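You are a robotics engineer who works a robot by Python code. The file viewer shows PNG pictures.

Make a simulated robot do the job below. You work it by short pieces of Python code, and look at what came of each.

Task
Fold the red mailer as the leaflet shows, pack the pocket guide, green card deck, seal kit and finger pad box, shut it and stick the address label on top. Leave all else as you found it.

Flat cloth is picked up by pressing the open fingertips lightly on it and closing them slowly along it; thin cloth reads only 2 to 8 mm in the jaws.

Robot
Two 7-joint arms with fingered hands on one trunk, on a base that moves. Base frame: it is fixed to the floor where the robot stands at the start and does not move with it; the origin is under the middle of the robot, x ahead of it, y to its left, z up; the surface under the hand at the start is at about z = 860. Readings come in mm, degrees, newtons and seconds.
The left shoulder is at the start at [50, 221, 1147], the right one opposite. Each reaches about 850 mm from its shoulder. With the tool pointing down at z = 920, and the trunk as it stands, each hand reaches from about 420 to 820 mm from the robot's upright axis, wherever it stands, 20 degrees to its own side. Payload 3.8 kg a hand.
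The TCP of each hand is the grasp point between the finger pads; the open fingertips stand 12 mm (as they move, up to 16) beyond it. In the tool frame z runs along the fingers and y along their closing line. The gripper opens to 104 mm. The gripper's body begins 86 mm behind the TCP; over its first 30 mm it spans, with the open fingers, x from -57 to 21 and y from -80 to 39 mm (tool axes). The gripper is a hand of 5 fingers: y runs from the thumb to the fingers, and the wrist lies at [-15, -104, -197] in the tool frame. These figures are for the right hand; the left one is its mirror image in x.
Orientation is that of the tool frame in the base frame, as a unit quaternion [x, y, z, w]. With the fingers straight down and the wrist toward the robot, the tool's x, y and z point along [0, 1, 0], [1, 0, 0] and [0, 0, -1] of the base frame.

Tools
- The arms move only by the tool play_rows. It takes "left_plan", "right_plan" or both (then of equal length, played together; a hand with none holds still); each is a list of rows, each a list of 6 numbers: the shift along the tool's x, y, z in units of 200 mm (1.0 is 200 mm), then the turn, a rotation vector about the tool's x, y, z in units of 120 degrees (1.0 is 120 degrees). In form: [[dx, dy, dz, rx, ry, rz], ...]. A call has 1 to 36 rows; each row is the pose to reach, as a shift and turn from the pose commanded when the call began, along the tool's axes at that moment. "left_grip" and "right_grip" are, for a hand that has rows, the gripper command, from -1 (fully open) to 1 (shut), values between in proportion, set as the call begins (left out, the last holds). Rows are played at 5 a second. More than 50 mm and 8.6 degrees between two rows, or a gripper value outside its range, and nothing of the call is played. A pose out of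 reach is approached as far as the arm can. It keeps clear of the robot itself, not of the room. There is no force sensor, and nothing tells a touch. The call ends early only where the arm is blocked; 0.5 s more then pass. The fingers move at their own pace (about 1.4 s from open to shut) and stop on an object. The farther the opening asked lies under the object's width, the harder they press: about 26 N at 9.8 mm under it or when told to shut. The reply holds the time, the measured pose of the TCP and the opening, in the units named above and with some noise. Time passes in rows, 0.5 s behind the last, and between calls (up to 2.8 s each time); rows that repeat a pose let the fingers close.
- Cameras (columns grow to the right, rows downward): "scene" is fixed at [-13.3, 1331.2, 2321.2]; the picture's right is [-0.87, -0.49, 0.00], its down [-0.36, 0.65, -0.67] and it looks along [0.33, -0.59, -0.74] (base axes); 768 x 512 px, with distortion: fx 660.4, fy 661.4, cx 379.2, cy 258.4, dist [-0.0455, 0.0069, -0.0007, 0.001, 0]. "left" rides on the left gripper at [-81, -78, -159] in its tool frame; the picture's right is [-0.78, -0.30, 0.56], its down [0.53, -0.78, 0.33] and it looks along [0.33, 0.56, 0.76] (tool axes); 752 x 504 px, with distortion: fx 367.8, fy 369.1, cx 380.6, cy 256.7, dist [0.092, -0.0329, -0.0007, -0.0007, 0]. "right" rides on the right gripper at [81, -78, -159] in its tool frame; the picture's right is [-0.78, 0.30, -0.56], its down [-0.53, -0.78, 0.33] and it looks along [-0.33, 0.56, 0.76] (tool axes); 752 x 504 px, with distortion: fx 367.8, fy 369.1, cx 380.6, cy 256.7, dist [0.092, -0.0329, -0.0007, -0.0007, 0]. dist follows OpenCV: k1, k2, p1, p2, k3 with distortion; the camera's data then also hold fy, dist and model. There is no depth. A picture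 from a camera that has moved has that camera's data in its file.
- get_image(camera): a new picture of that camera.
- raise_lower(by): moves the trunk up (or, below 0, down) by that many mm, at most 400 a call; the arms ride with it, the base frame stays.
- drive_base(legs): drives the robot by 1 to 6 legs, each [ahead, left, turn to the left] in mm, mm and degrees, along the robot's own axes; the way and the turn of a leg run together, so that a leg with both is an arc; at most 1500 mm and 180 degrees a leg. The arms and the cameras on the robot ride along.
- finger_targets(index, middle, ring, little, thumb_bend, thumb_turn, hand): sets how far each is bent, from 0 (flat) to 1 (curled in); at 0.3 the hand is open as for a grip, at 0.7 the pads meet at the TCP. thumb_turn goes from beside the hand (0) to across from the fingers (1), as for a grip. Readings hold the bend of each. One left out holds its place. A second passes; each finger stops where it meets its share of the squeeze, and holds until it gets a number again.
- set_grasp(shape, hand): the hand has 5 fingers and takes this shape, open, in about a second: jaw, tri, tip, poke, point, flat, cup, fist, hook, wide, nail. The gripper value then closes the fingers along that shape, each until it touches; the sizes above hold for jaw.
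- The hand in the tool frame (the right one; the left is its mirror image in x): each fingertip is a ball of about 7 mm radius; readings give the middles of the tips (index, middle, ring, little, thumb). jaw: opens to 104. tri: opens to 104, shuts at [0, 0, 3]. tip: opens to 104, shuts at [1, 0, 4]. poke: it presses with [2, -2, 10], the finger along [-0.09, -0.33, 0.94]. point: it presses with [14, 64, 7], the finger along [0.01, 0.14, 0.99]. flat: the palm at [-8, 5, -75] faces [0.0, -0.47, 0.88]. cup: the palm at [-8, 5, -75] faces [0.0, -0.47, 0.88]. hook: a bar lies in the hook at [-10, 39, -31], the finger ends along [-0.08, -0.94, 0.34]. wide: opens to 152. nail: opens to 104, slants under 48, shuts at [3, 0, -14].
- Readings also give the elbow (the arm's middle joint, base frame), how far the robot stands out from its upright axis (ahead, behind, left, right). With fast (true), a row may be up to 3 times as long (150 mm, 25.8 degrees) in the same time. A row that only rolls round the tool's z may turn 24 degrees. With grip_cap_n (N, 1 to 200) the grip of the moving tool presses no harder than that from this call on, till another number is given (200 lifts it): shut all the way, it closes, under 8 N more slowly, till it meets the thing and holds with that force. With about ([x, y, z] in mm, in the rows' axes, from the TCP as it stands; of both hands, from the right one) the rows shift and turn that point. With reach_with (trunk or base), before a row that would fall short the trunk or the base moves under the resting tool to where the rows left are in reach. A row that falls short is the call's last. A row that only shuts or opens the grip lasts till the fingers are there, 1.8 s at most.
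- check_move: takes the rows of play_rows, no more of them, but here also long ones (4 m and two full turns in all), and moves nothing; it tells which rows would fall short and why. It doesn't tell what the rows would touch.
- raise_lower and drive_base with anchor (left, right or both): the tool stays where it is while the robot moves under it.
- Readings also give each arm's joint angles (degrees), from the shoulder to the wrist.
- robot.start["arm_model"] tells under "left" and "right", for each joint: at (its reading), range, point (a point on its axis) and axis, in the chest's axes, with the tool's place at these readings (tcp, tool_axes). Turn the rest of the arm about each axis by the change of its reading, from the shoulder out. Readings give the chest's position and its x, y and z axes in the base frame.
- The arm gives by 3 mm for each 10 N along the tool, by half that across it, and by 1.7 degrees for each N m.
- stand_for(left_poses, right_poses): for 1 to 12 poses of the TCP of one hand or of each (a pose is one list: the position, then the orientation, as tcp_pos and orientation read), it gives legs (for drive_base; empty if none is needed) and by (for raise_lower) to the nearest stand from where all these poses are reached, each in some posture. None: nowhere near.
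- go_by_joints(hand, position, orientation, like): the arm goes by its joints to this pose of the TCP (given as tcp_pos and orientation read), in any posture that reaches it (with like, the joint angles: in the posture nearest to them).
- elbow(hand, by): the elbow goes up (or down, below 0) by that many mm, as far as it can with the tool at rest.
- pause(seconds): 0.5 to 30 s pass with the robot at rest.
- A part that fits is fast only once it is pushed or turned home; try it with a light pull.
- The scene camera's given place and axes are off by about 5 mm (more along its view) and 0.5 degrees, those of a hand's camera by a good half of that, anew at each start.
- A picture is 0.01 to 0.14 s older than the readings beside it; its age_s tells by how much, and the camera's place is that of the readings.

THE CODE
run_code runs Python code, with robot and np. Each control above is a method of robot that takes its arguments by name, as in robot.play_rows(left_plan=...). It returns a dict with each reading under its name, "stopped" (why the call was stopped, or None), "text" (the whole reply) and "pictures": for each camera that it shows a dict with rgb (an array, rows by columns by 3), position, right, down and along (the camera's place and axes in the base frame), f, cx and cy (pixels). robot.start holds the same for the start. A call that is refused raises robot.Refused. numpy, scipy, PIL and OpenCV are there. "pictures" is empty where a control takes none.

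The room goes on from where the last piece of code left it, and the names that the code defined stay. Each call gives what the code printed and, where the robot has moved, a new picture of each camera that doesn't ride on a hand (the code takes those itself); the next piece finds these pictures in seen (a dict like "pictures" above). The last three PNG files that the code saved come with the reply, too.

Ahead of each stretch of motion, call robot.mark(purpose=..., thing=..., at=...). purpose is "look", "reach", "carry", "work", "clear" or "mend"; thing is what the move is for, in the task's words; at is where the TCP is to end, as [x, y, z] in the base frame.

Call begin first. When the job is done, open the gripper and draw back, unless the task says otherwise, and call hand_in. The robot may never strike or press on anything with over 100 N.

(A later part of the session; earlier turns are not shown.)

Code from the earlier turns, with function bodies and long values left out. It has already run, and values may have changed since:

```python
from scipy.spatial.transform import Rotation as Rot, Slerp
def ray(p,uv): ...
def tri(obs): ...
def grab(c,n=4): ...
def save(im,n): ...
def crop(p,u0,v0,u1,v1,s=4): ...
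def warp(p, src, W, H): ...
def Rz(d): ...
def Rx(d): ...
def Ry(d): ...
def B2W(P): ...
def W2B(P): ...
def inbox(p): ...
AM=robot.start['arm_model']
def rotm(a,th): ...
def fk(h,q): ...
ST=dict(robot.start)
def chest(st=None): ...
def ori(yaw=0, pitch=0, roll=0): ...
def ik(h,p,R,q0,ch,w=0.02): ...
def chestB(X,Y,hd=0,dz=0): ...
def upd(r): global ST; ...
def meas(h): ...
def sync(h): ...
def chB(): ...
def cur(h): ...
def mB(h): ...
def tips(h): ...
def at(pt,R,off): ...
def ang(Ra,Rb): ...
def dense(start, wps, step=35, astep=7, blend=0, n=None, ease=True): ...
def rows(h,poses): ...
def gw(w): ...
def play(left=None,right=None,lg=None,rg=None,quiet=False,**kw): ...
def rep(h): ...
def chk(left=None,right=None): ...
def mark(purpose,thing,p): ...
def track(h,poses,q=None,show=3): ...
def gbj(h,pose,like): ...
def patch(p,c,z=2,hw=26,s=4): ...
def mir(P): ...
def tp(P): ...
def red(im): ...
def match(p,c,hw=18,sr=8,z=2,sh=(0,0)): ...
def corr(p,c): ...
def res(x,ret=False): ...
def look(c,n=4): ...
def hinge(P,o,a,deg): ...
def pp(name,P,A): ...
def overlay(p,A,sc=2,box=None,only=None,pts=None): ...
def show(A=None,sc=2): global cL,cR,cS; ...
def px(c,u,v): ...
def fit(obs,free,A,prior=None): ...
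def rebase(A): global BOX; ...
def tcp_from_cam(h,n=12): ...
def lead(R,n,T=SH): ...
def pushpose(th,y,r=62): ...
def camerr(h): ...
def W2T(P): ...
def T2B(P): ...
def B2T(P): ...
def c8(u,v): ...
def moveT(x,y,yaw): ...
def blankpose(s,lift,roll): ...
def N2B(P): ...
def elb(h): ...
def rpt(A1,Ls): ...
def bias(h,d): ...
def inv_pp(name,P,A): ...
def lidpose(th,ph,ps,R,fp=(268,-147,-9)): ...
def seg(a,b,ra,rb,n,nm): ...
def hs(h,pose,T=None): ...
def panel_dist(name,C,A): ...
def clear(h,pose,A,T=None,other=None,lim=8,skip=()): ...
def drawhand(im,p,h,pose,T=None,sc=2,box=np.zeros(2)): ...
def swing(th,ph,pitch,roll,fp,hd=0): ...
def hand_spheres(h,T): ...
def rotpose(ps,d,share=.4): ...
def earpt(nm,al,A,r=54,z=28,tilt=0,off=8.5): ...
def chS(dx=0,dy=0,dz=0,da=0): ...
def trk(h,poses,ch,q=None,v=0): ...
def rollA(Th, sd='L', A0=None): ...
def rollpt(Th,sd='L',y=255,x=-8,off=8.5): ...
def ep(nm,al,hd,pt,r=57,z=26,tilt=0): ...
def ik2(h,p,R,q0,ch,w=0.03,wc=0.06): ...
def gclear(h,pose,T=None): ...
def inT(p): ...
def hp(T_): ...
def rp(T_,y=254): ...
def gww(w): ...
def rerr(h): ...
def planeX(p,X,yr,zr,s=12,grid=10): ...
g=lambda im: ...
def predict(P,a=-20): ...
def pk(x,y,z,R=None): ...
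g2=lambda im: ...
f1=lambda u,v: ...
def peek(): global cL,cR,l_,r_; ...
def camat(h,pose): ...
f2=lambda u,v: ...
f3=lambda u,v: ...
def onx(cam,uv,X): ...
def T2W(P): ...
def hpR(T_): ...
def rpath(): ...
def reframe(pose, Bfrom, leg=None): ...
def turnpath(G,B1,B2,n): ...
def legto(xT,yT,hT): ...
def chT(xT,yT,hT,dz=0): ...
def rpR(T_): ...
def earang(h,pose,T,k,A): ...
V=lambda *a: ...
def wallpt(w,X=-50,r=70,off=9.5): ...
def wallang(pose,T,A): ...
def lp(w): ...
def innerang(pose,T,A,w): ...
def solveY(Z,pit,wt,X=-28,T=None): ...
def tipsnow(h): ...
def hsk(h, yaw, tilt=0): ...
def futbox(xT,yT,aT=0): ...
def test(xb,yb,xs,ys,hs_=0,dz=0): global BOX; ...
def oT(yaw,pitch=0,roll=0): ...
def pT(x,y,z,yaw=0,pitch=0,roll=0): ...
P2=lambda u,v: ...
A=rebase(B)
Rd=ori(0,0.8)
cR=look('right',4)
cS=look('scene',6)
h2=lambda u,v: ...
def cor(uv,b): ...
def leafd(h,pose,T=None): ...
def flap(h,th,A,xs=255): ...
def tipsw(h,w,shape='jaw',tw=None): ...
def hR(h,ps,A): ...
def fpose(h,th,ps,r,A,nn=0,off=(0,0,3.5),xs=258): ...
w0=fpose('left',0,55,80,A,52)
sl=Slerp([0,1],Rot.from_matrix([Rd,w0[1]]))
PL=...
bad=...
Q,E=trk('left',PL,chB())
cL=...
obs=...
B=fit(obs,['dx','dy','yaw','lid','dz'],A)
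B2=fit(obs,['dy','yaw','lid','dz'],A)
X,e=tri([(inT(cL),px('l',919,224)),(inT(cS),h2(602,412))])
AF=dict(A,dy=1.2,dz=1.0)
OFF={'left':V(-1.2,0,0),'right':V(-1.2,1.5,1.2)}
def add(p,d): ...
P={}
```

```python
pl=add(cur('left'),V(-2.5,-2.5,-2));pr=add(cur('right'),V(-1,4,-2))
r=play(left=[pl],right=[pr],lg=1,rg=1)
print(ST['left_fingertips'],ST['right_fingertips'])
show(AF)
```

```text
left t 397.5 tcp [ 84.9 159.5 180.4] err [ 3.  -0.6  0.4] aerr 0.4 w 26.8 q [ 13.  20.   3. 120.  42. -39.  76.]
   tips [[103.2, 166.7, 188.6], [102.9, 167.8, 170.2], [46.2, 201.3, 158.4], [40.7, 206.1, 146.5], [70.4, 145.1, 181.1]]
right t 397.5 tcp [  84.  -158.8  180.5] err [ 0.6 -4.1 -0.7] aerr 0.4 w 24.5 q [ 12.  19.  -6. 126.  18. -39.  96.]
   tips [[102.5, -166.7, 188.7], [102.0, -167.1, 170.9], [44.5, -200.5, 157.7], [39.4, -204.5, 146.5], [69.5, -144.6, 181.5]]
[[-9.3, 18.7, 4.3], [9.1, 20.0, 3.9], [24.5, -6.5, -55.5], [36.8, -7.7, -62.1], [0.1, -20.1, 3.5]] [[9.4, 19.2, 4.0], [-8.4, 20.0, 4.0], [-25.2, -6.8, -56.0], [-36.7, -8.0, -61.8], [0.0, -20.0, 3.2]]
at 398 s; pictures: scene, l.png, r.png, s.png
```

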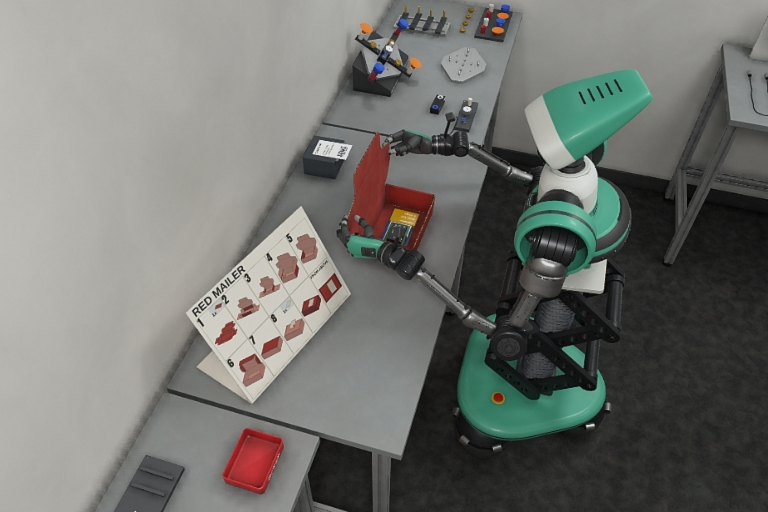

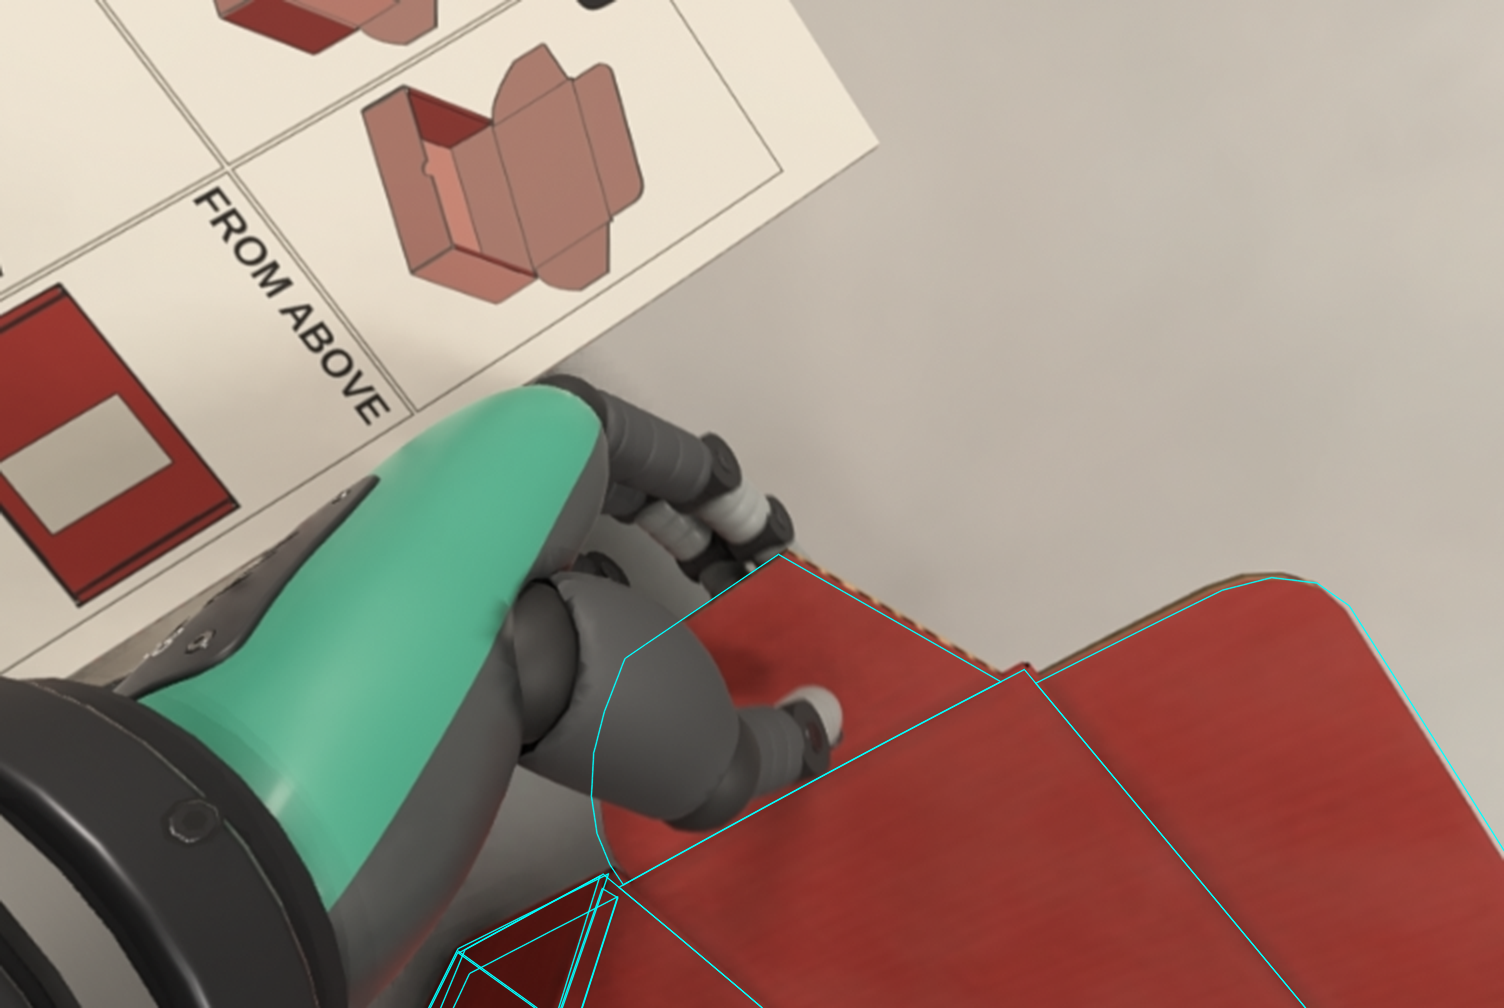

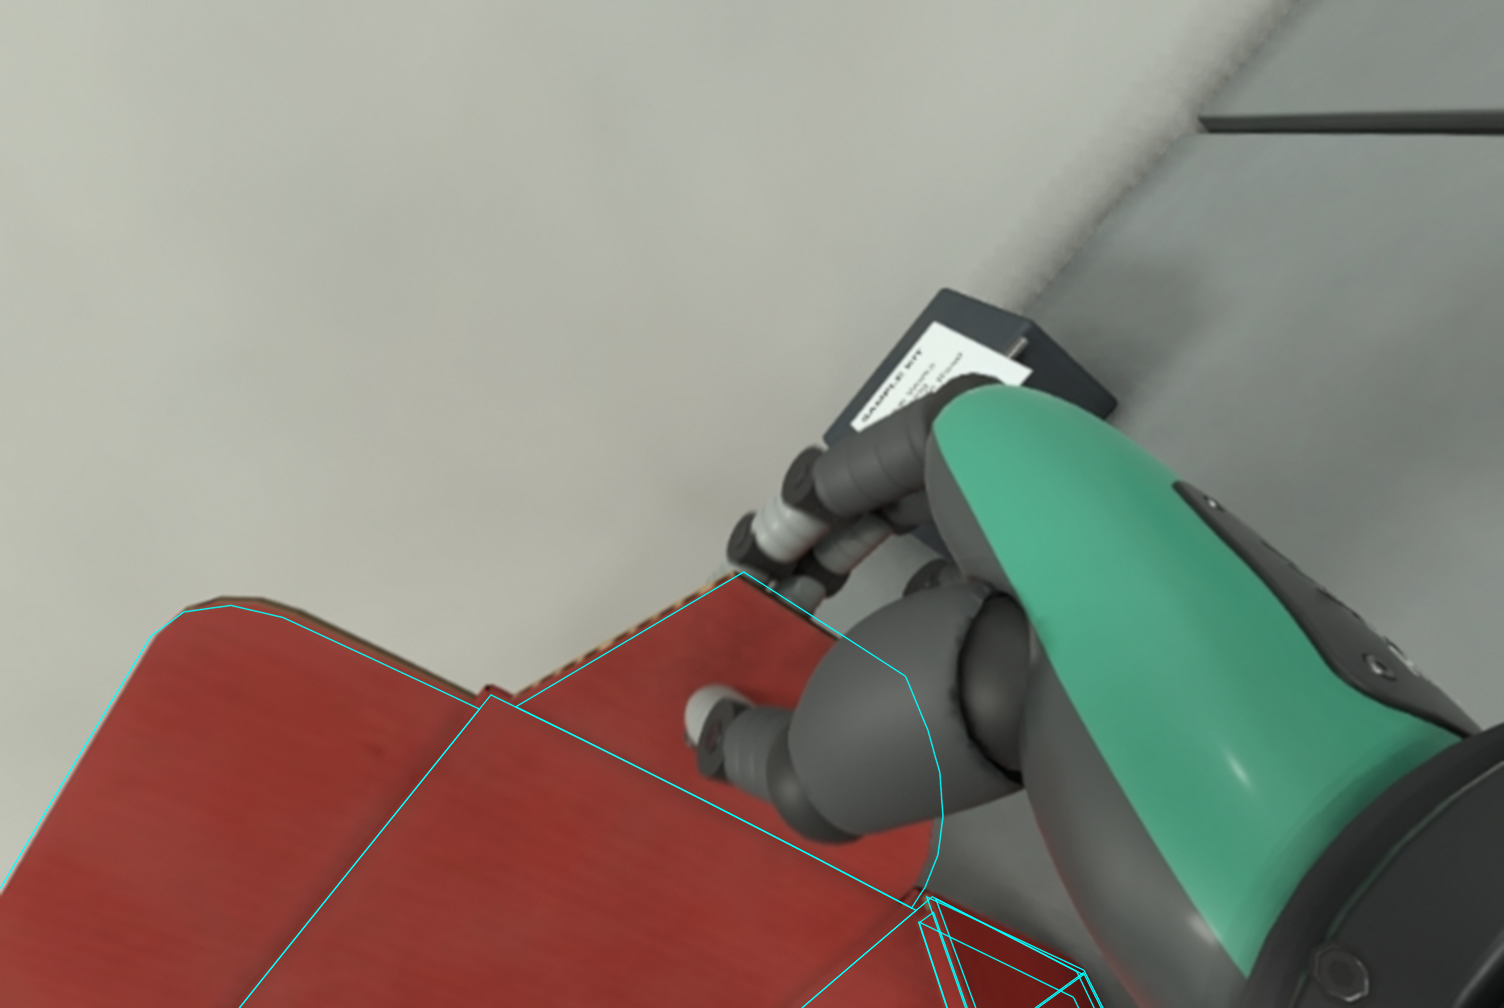

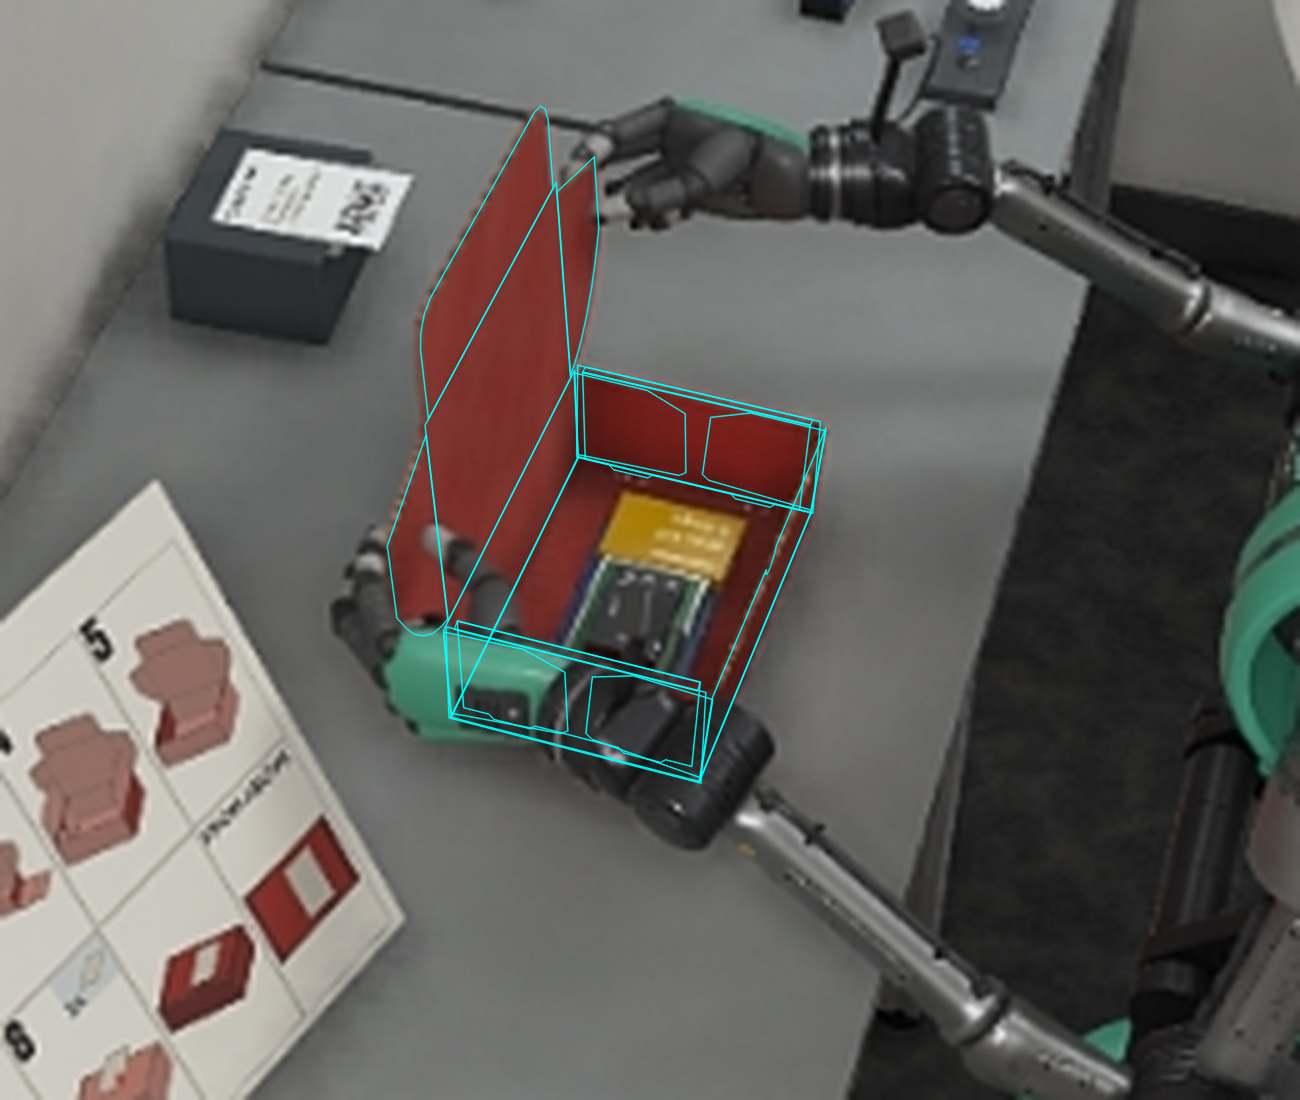

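```python
for h in('left','right'):print(tipsnow(h)[0].round(1).tolist())
show(AF)
```

```text
[[-8.9, 12.3, 5.5], [9.3, 9.8, 5.5], [24.5, -7.1, -53.6], [36.8, -7.8, -60.3], [-0.6, -9.9, 4.1]]
[[7.5, 11.1, 3.8], [-9.6, 10.6, 2.8], [-25.7, -4.0, -57.4], [-38.0, -5.0, -63.1], [-0.5, -7.8, 3.1]]
at 398 s; pictures: scene, l.png, r.png, s.png
```

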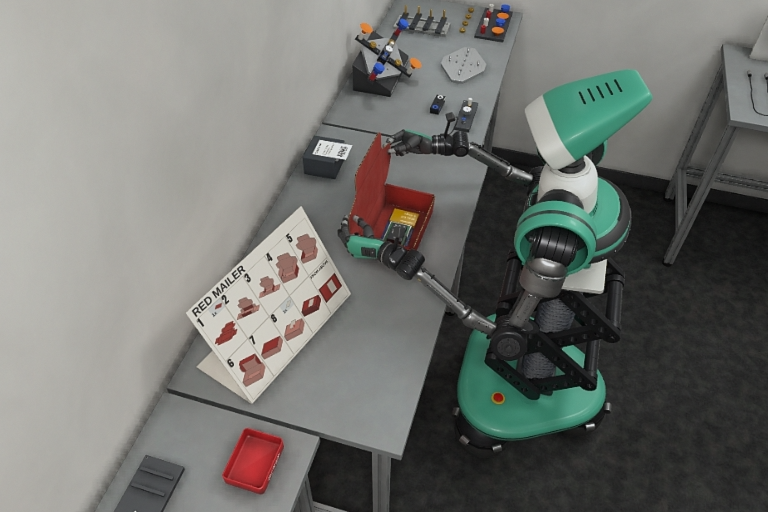

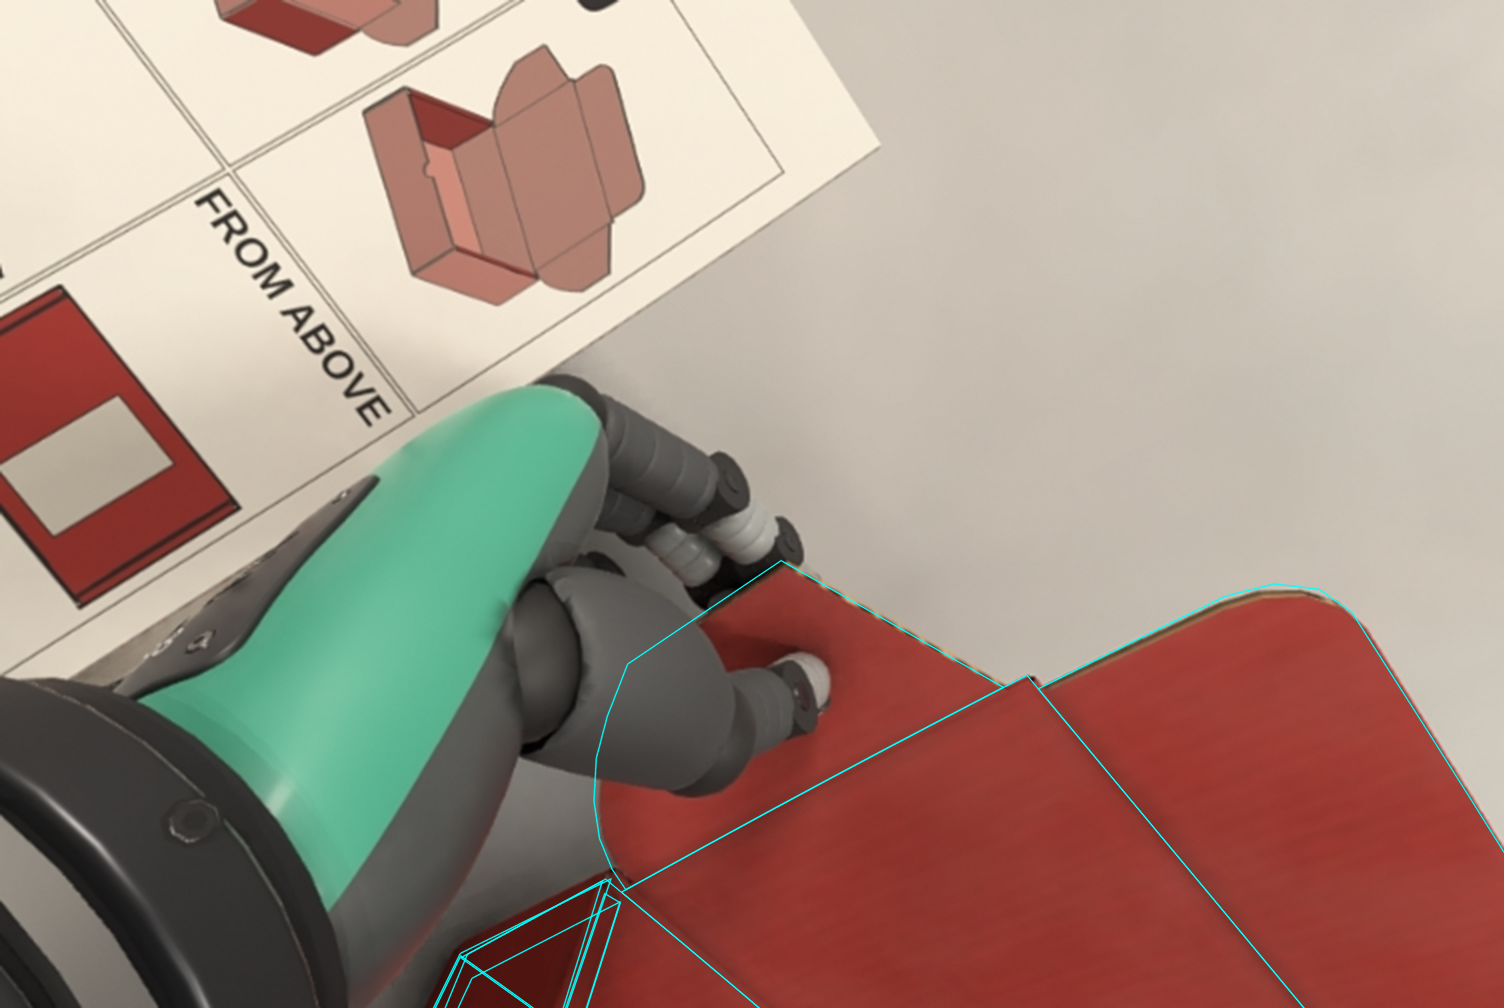

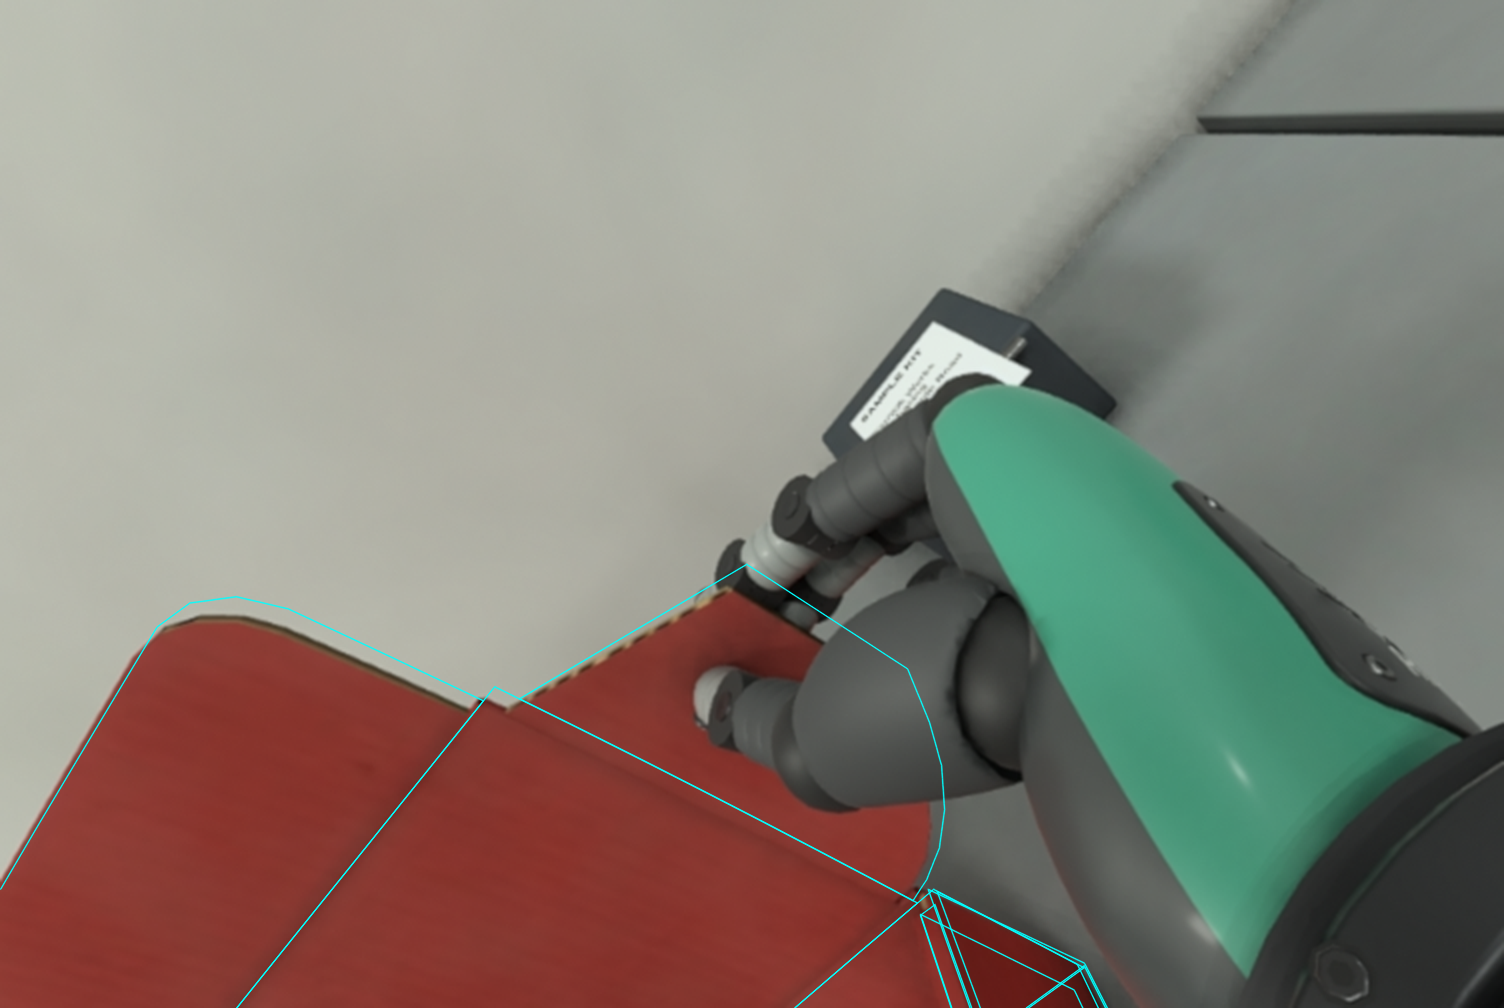

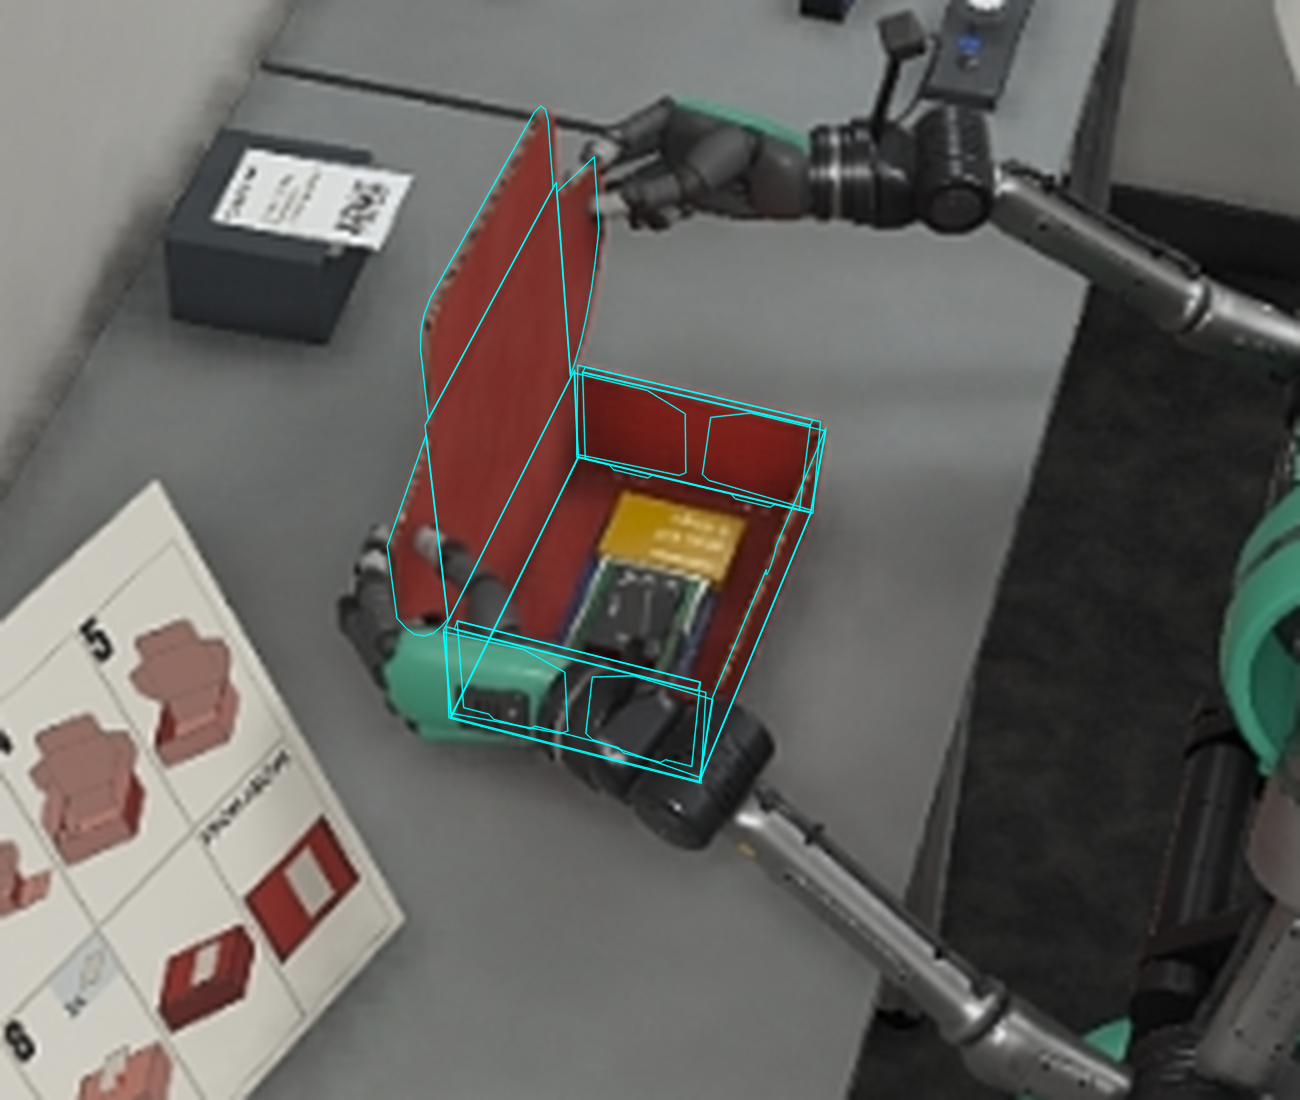

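```python
r0=45.8
OF={h:cur(h)[0]-fpose(h,0,55,r0,AF)[0] for h in('left','right')};print(OF)
psi=lambda th:np.interp(th,[0,20,40,70],[55,45,36,26])
def ph1(h,th): return add(fpose(h,th,psi(th),r0,AF),OF[h]+V(1,0,0)*min(1,th/20)+V(0,-1 if h=='left' else 1,0)*min(1,th/15))
mark('work','dust flaps',fpose('left',125,36,40,AF,-9,(0,9.5,4))[0])
ths=[0,4,12,22,32,40]
r=play(left=[ph1('left',t) for t in ths],right=[ph1('right',t) for t in ths])
print(ST['left_fingertips'],ST['right_fingertips'])
show(dict(AF,dustL=40,dustR=40))
```

```text
{'left': array([-3.7, -0.3, -2. ]), 'right': array([-2.2,  3.3, -0.8])}
left t 400.0 tcp [ 54.6 147.9 181.7] err [ 1.9  0.4 -0.3] aerr 0.6 w 4.6 q [  5.   3.  -4. 133.  -4. -44.  96.]
   tips [[61.3, 152.2, 189.5], [60.5, 153.3, 170.6], [-3.3, 181.0, 160.7], [-7.5, 183.9, 149.6], [53.5, 144.3, 181.8]]
right t 400.0 tcp [  56.5 -146.7  183.6] err [ 2.2 -4.5  0.4] aerr 0.8 w 0.0 q [  6.   4. -17. 134. -28. -49. 113.]
   tips [[62.0, -148.6, 190.9], [61.9, -150.0, 176.7], [-1.1, -178.9, 163.1], [-7.3, -182.3, 151.0], [53.8, -139.0, 183.6]]
[[-8.2, 7.1, 2.6], [10.7, 8.2, 2.3], [24.8, -5.7, -65.1], [36.2, -5.4, -69.6], [0.0, -3.6, 1.2]] [[7.7, 4.4, 3.0], [-6.5, 6.2, 2.9], [-24.3, -6.0, -64.4], [-36.8, -6.3, -70.7], [-0.2, -7.8, 2.3]]
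at 400 s; pictures: scene, l.png, r.png, s.png
```

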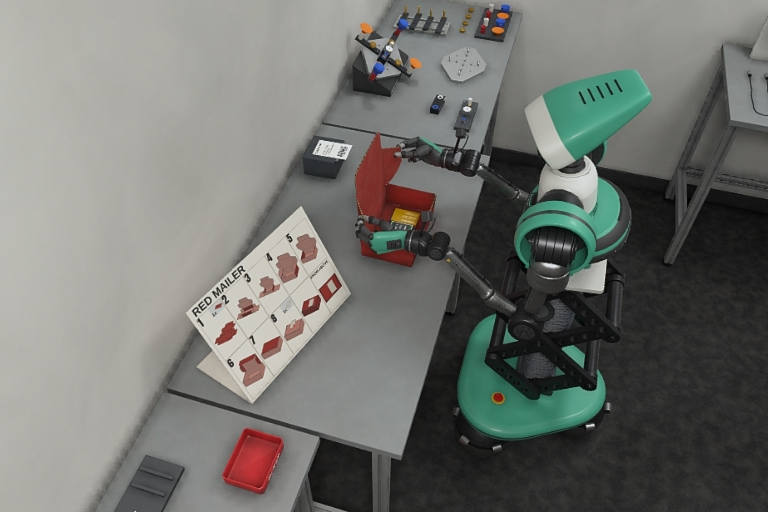

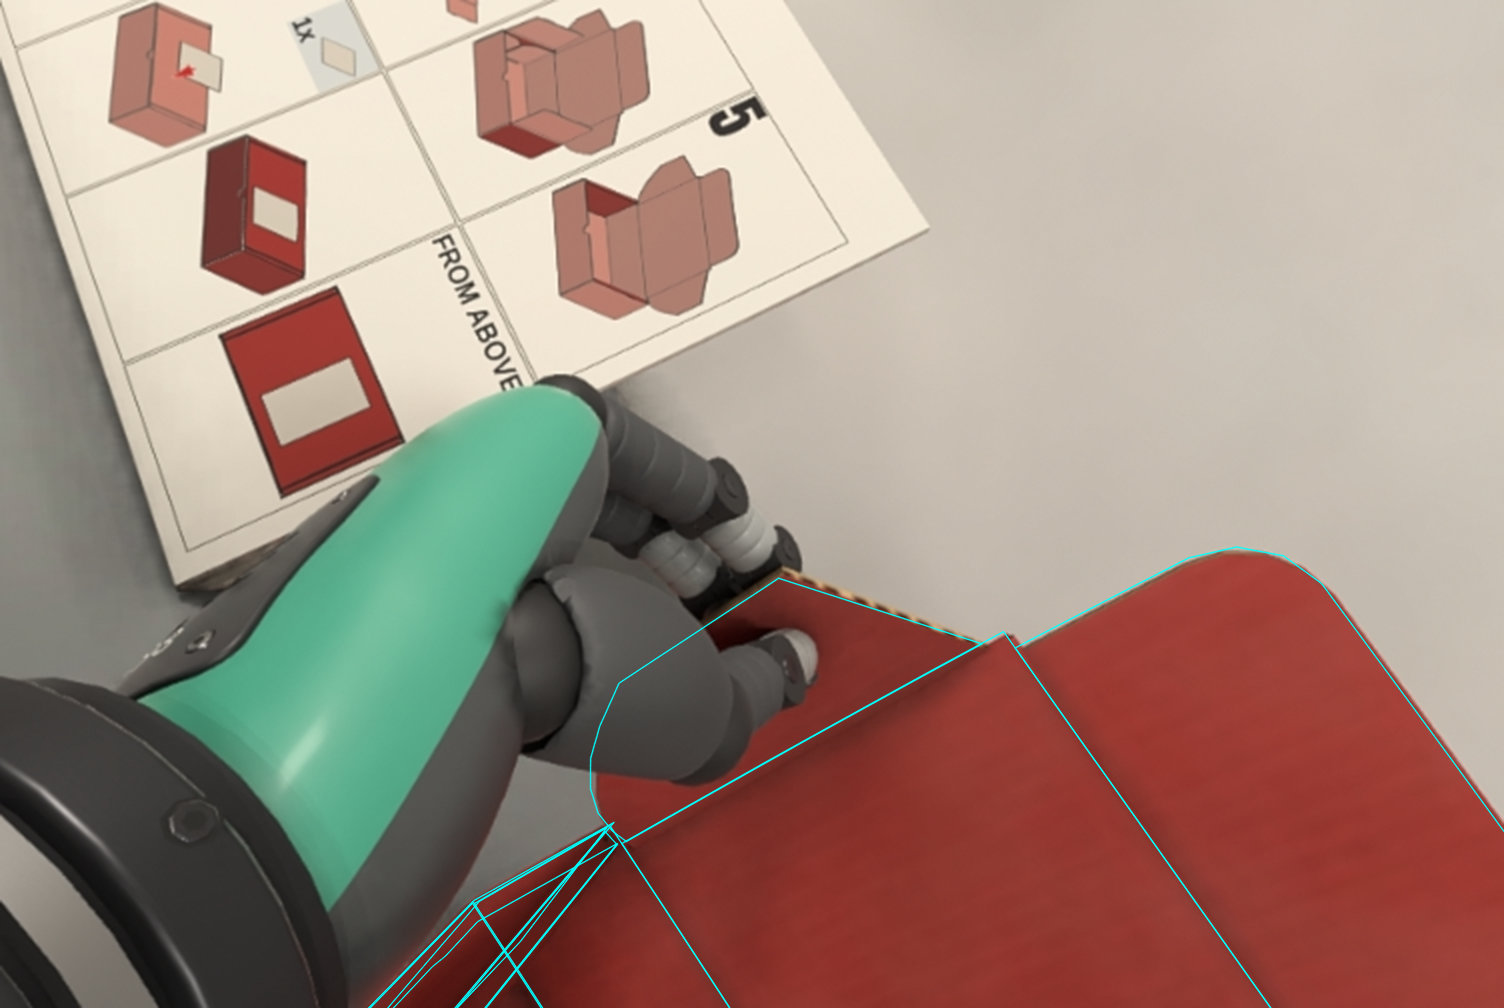

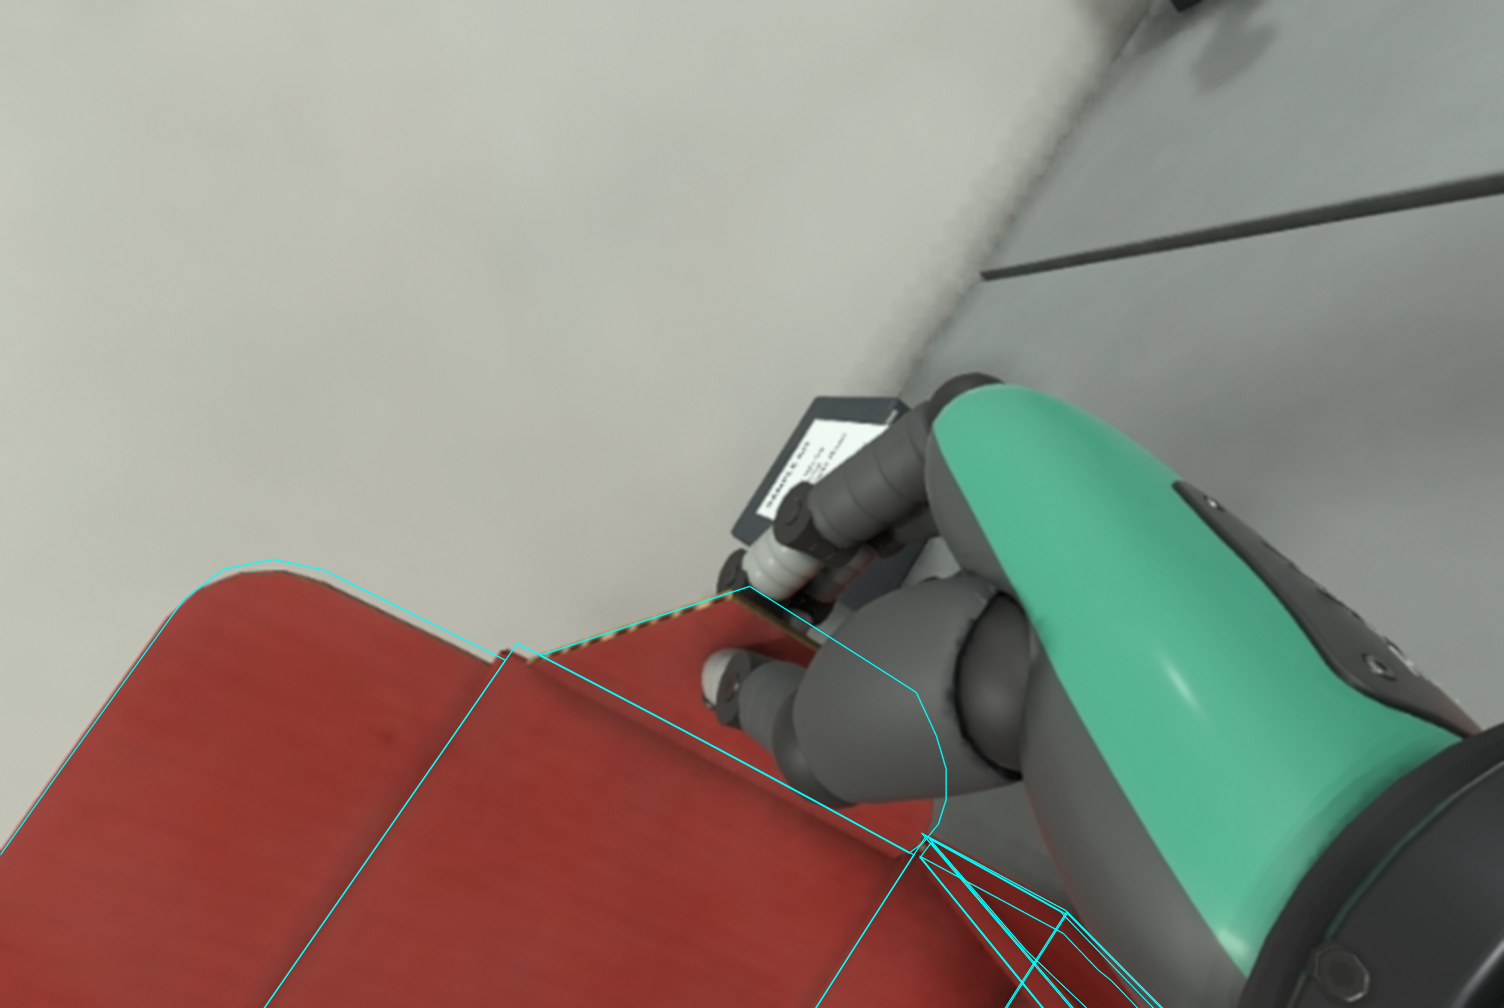

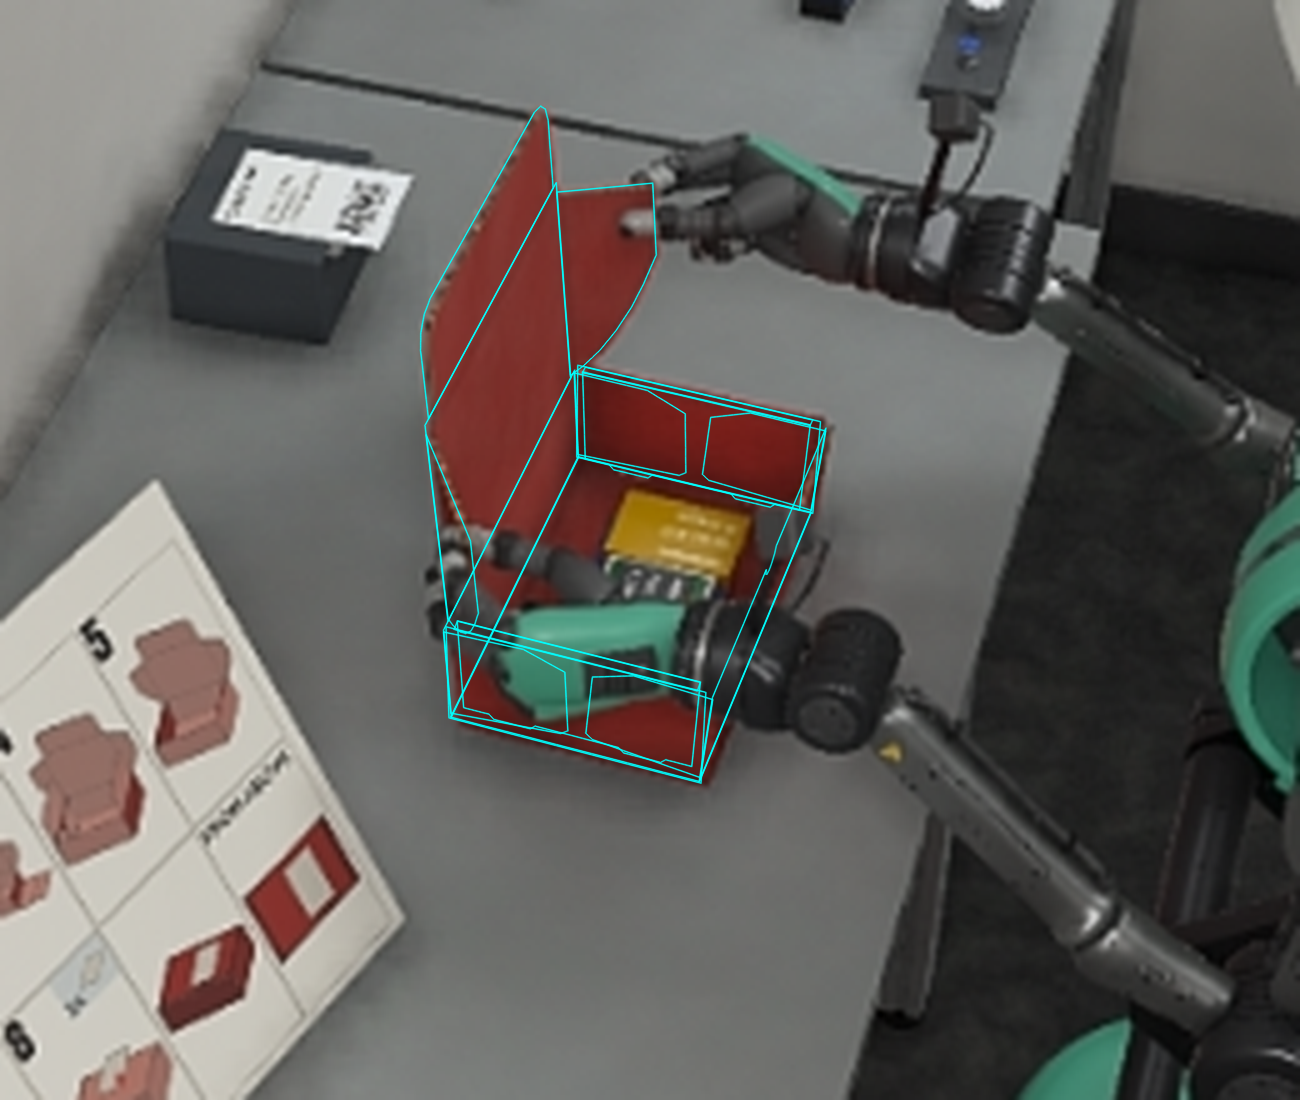

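```python
print(AM['right']['range'])
psi=lambda th:np.interp(th,[0,20,40,76],[55,45,36,30])
ths=[47,57,67,76]
PL=[ph1('left',t) for t in ths];PR=[ph1('right',t) for t in ths]
chk(left=PL,right=PR)
for h,P_ in(('left',PL),('right',PR)): trk(h,P_,chB(),v=1)
print(clear('left',PL[-1],dict(AF,dustL=76,dustR=76),other=hs('right',PR[-1]),lim=4))
print(W2B(ST['left_elbow']),W2B(ST['right_elbow']))
```

```text
[[-66.0, 170.0], [-23.0, 147.0], [-147.0, 147.0], [2.0, 144.0], [-164.0, 164.0], [-115.0, 115.0], [-172.0, 172.0]]
every row is in reach
left fingertips at the last pose, as now bent (base frame): [[654.0, 220.0, 1051.0], [652.0, 220.0, 1032.0], [583.0, 229.0, 1022.0], [577.0, 230.0, 1010.0], [647.0, 209.0, 1043.0]]
right fingertips at the last pose, as now bent (base frame): [[701.0, -26.0, 1051.0], [700.0, -27.0, 1036.0], [641.0, -62.0, 1022.0], [635.0, -66.0, 1011.0], [692.0, -18.0, 1043.0]]
0 [ 49. 144. 182.] e0.0 [  4.   2.  -4. 134.  -6. -44.  96.] el [-443.  186.   -6.]
1 [ 44. 137. 183.] e0.0 [  3.  -1.  -6. 135. -11. -44.  97.] el [-449.  170.   -6.]
2 [ 40. 130. 183.] e0.0 [  2.  -4.  -8. 136. -16. -44.  97.] el [-454.  153.   -5.]
3 [ 38. 123. 183.] e0.0 [  1.  -7. -10. 136. -21. -44.  98.] el [-457.  138.   -4.]
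0 [  50. -138.  184.] e0.0 [  5.   2. -19. 134. -31. -49. 114.] el [-422. -264.   -7.]
1 [  45. -132.  184.] e0.0 [  4.  -0. -21. 134. -36. -50. 115.] el [-428. -252.   -6.]
2 [  41. -125.  184.] e0.0 [  3.  -2. -23. 134. -41. -50. 116.] el [-432. -239.   -6.]
3 [  39. -118.  184.] e0.0 [  3.  -4. -25. 133. -46. -51. 117.] el [-434. -228.   -5.]
{'indexT>dustL-': -4, 'middleT>dustL-': -3, 'thumbM>dustL+': -6, 'thumbT>dustL+': -5}
[-437.26  197.     -4.8 ] [-418.11 -273.05   -4.6 ]
at 400 s; pictures: scene
```

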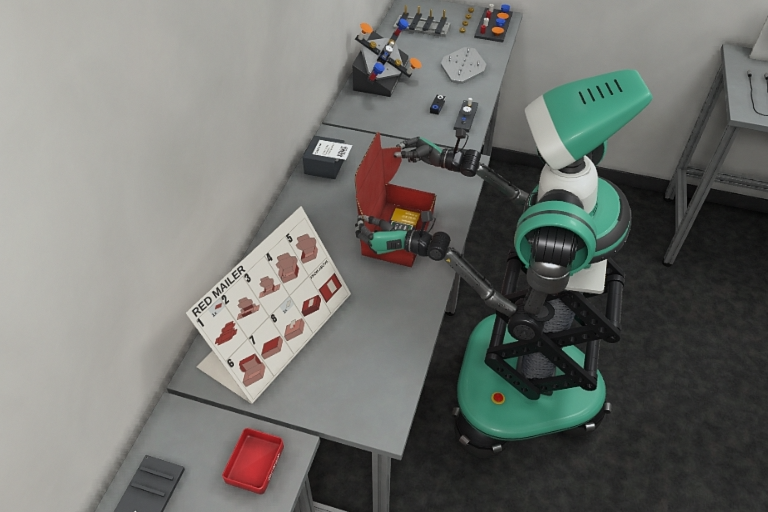

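```python
psi=lambda th:np.interp(th,[0,20,40,76],[55,45,36,26])
ths=[46,57,68,77]
r=play(left=[ph1('left',t) for t in ths],right=[ph1('right',t) for t in ths])
print(ST['left_fingertips'],ST['right_fingertips'],ST['left_bend'],ST['right_bend'])
show(dict(AF,dustL=77,dustR=77))
```

```text
left t 401.3 tcp [ 38.9 124.2 184. ] err [1.7 2.  0.9] aerr 0.7 w 4.8 q [  2.  -5. -14. 135. -33. -46. 108.]
   tips [[44.5, 129.7, 191.1], [42.8, 129.9, 173.2], [-23.3, 149.2, 162.9], [-30.0, 151.1, 151.6], [38.3, 117.8, 183.9]]
right t 401.3 tcp [  39.  -122.2  185.7] err [ 0.3 -5.4  1.4] aerr 0.9 w 0.5 q [  6.  -1. -28. 132. -53. -58. 126.]
   tips [[44.5, -124.7, 193.1], [42.8, -125.4, 170.7], [-24.3, -146.4, 163.6], [-30.3, -147.1, 153.2], [38.2, -113.7, 184.6]]
[[-7.4, 7.2, 2.3], [10.6, 7.1, 1.7], [25.0, -3.6, -65.6], [36.7, -4.5, -71.8], [0.1, -6.0, 2.2]] [[7.7, 4.4, 3.5], [-14.7, 5.0, 2.9], [-25.8, -4.3, -66.3], [-36.6, -5.9, -71.4], [-1.2, -8.0, 3.0]] [0.71, 0.71, 1.0, 1.0, 0.7, 1.0] [0.71, 0.71, 1.0, 1.0, 0.7, 1.0]
at 401 s; pictures: scene, l.png, r.png, s.png
```

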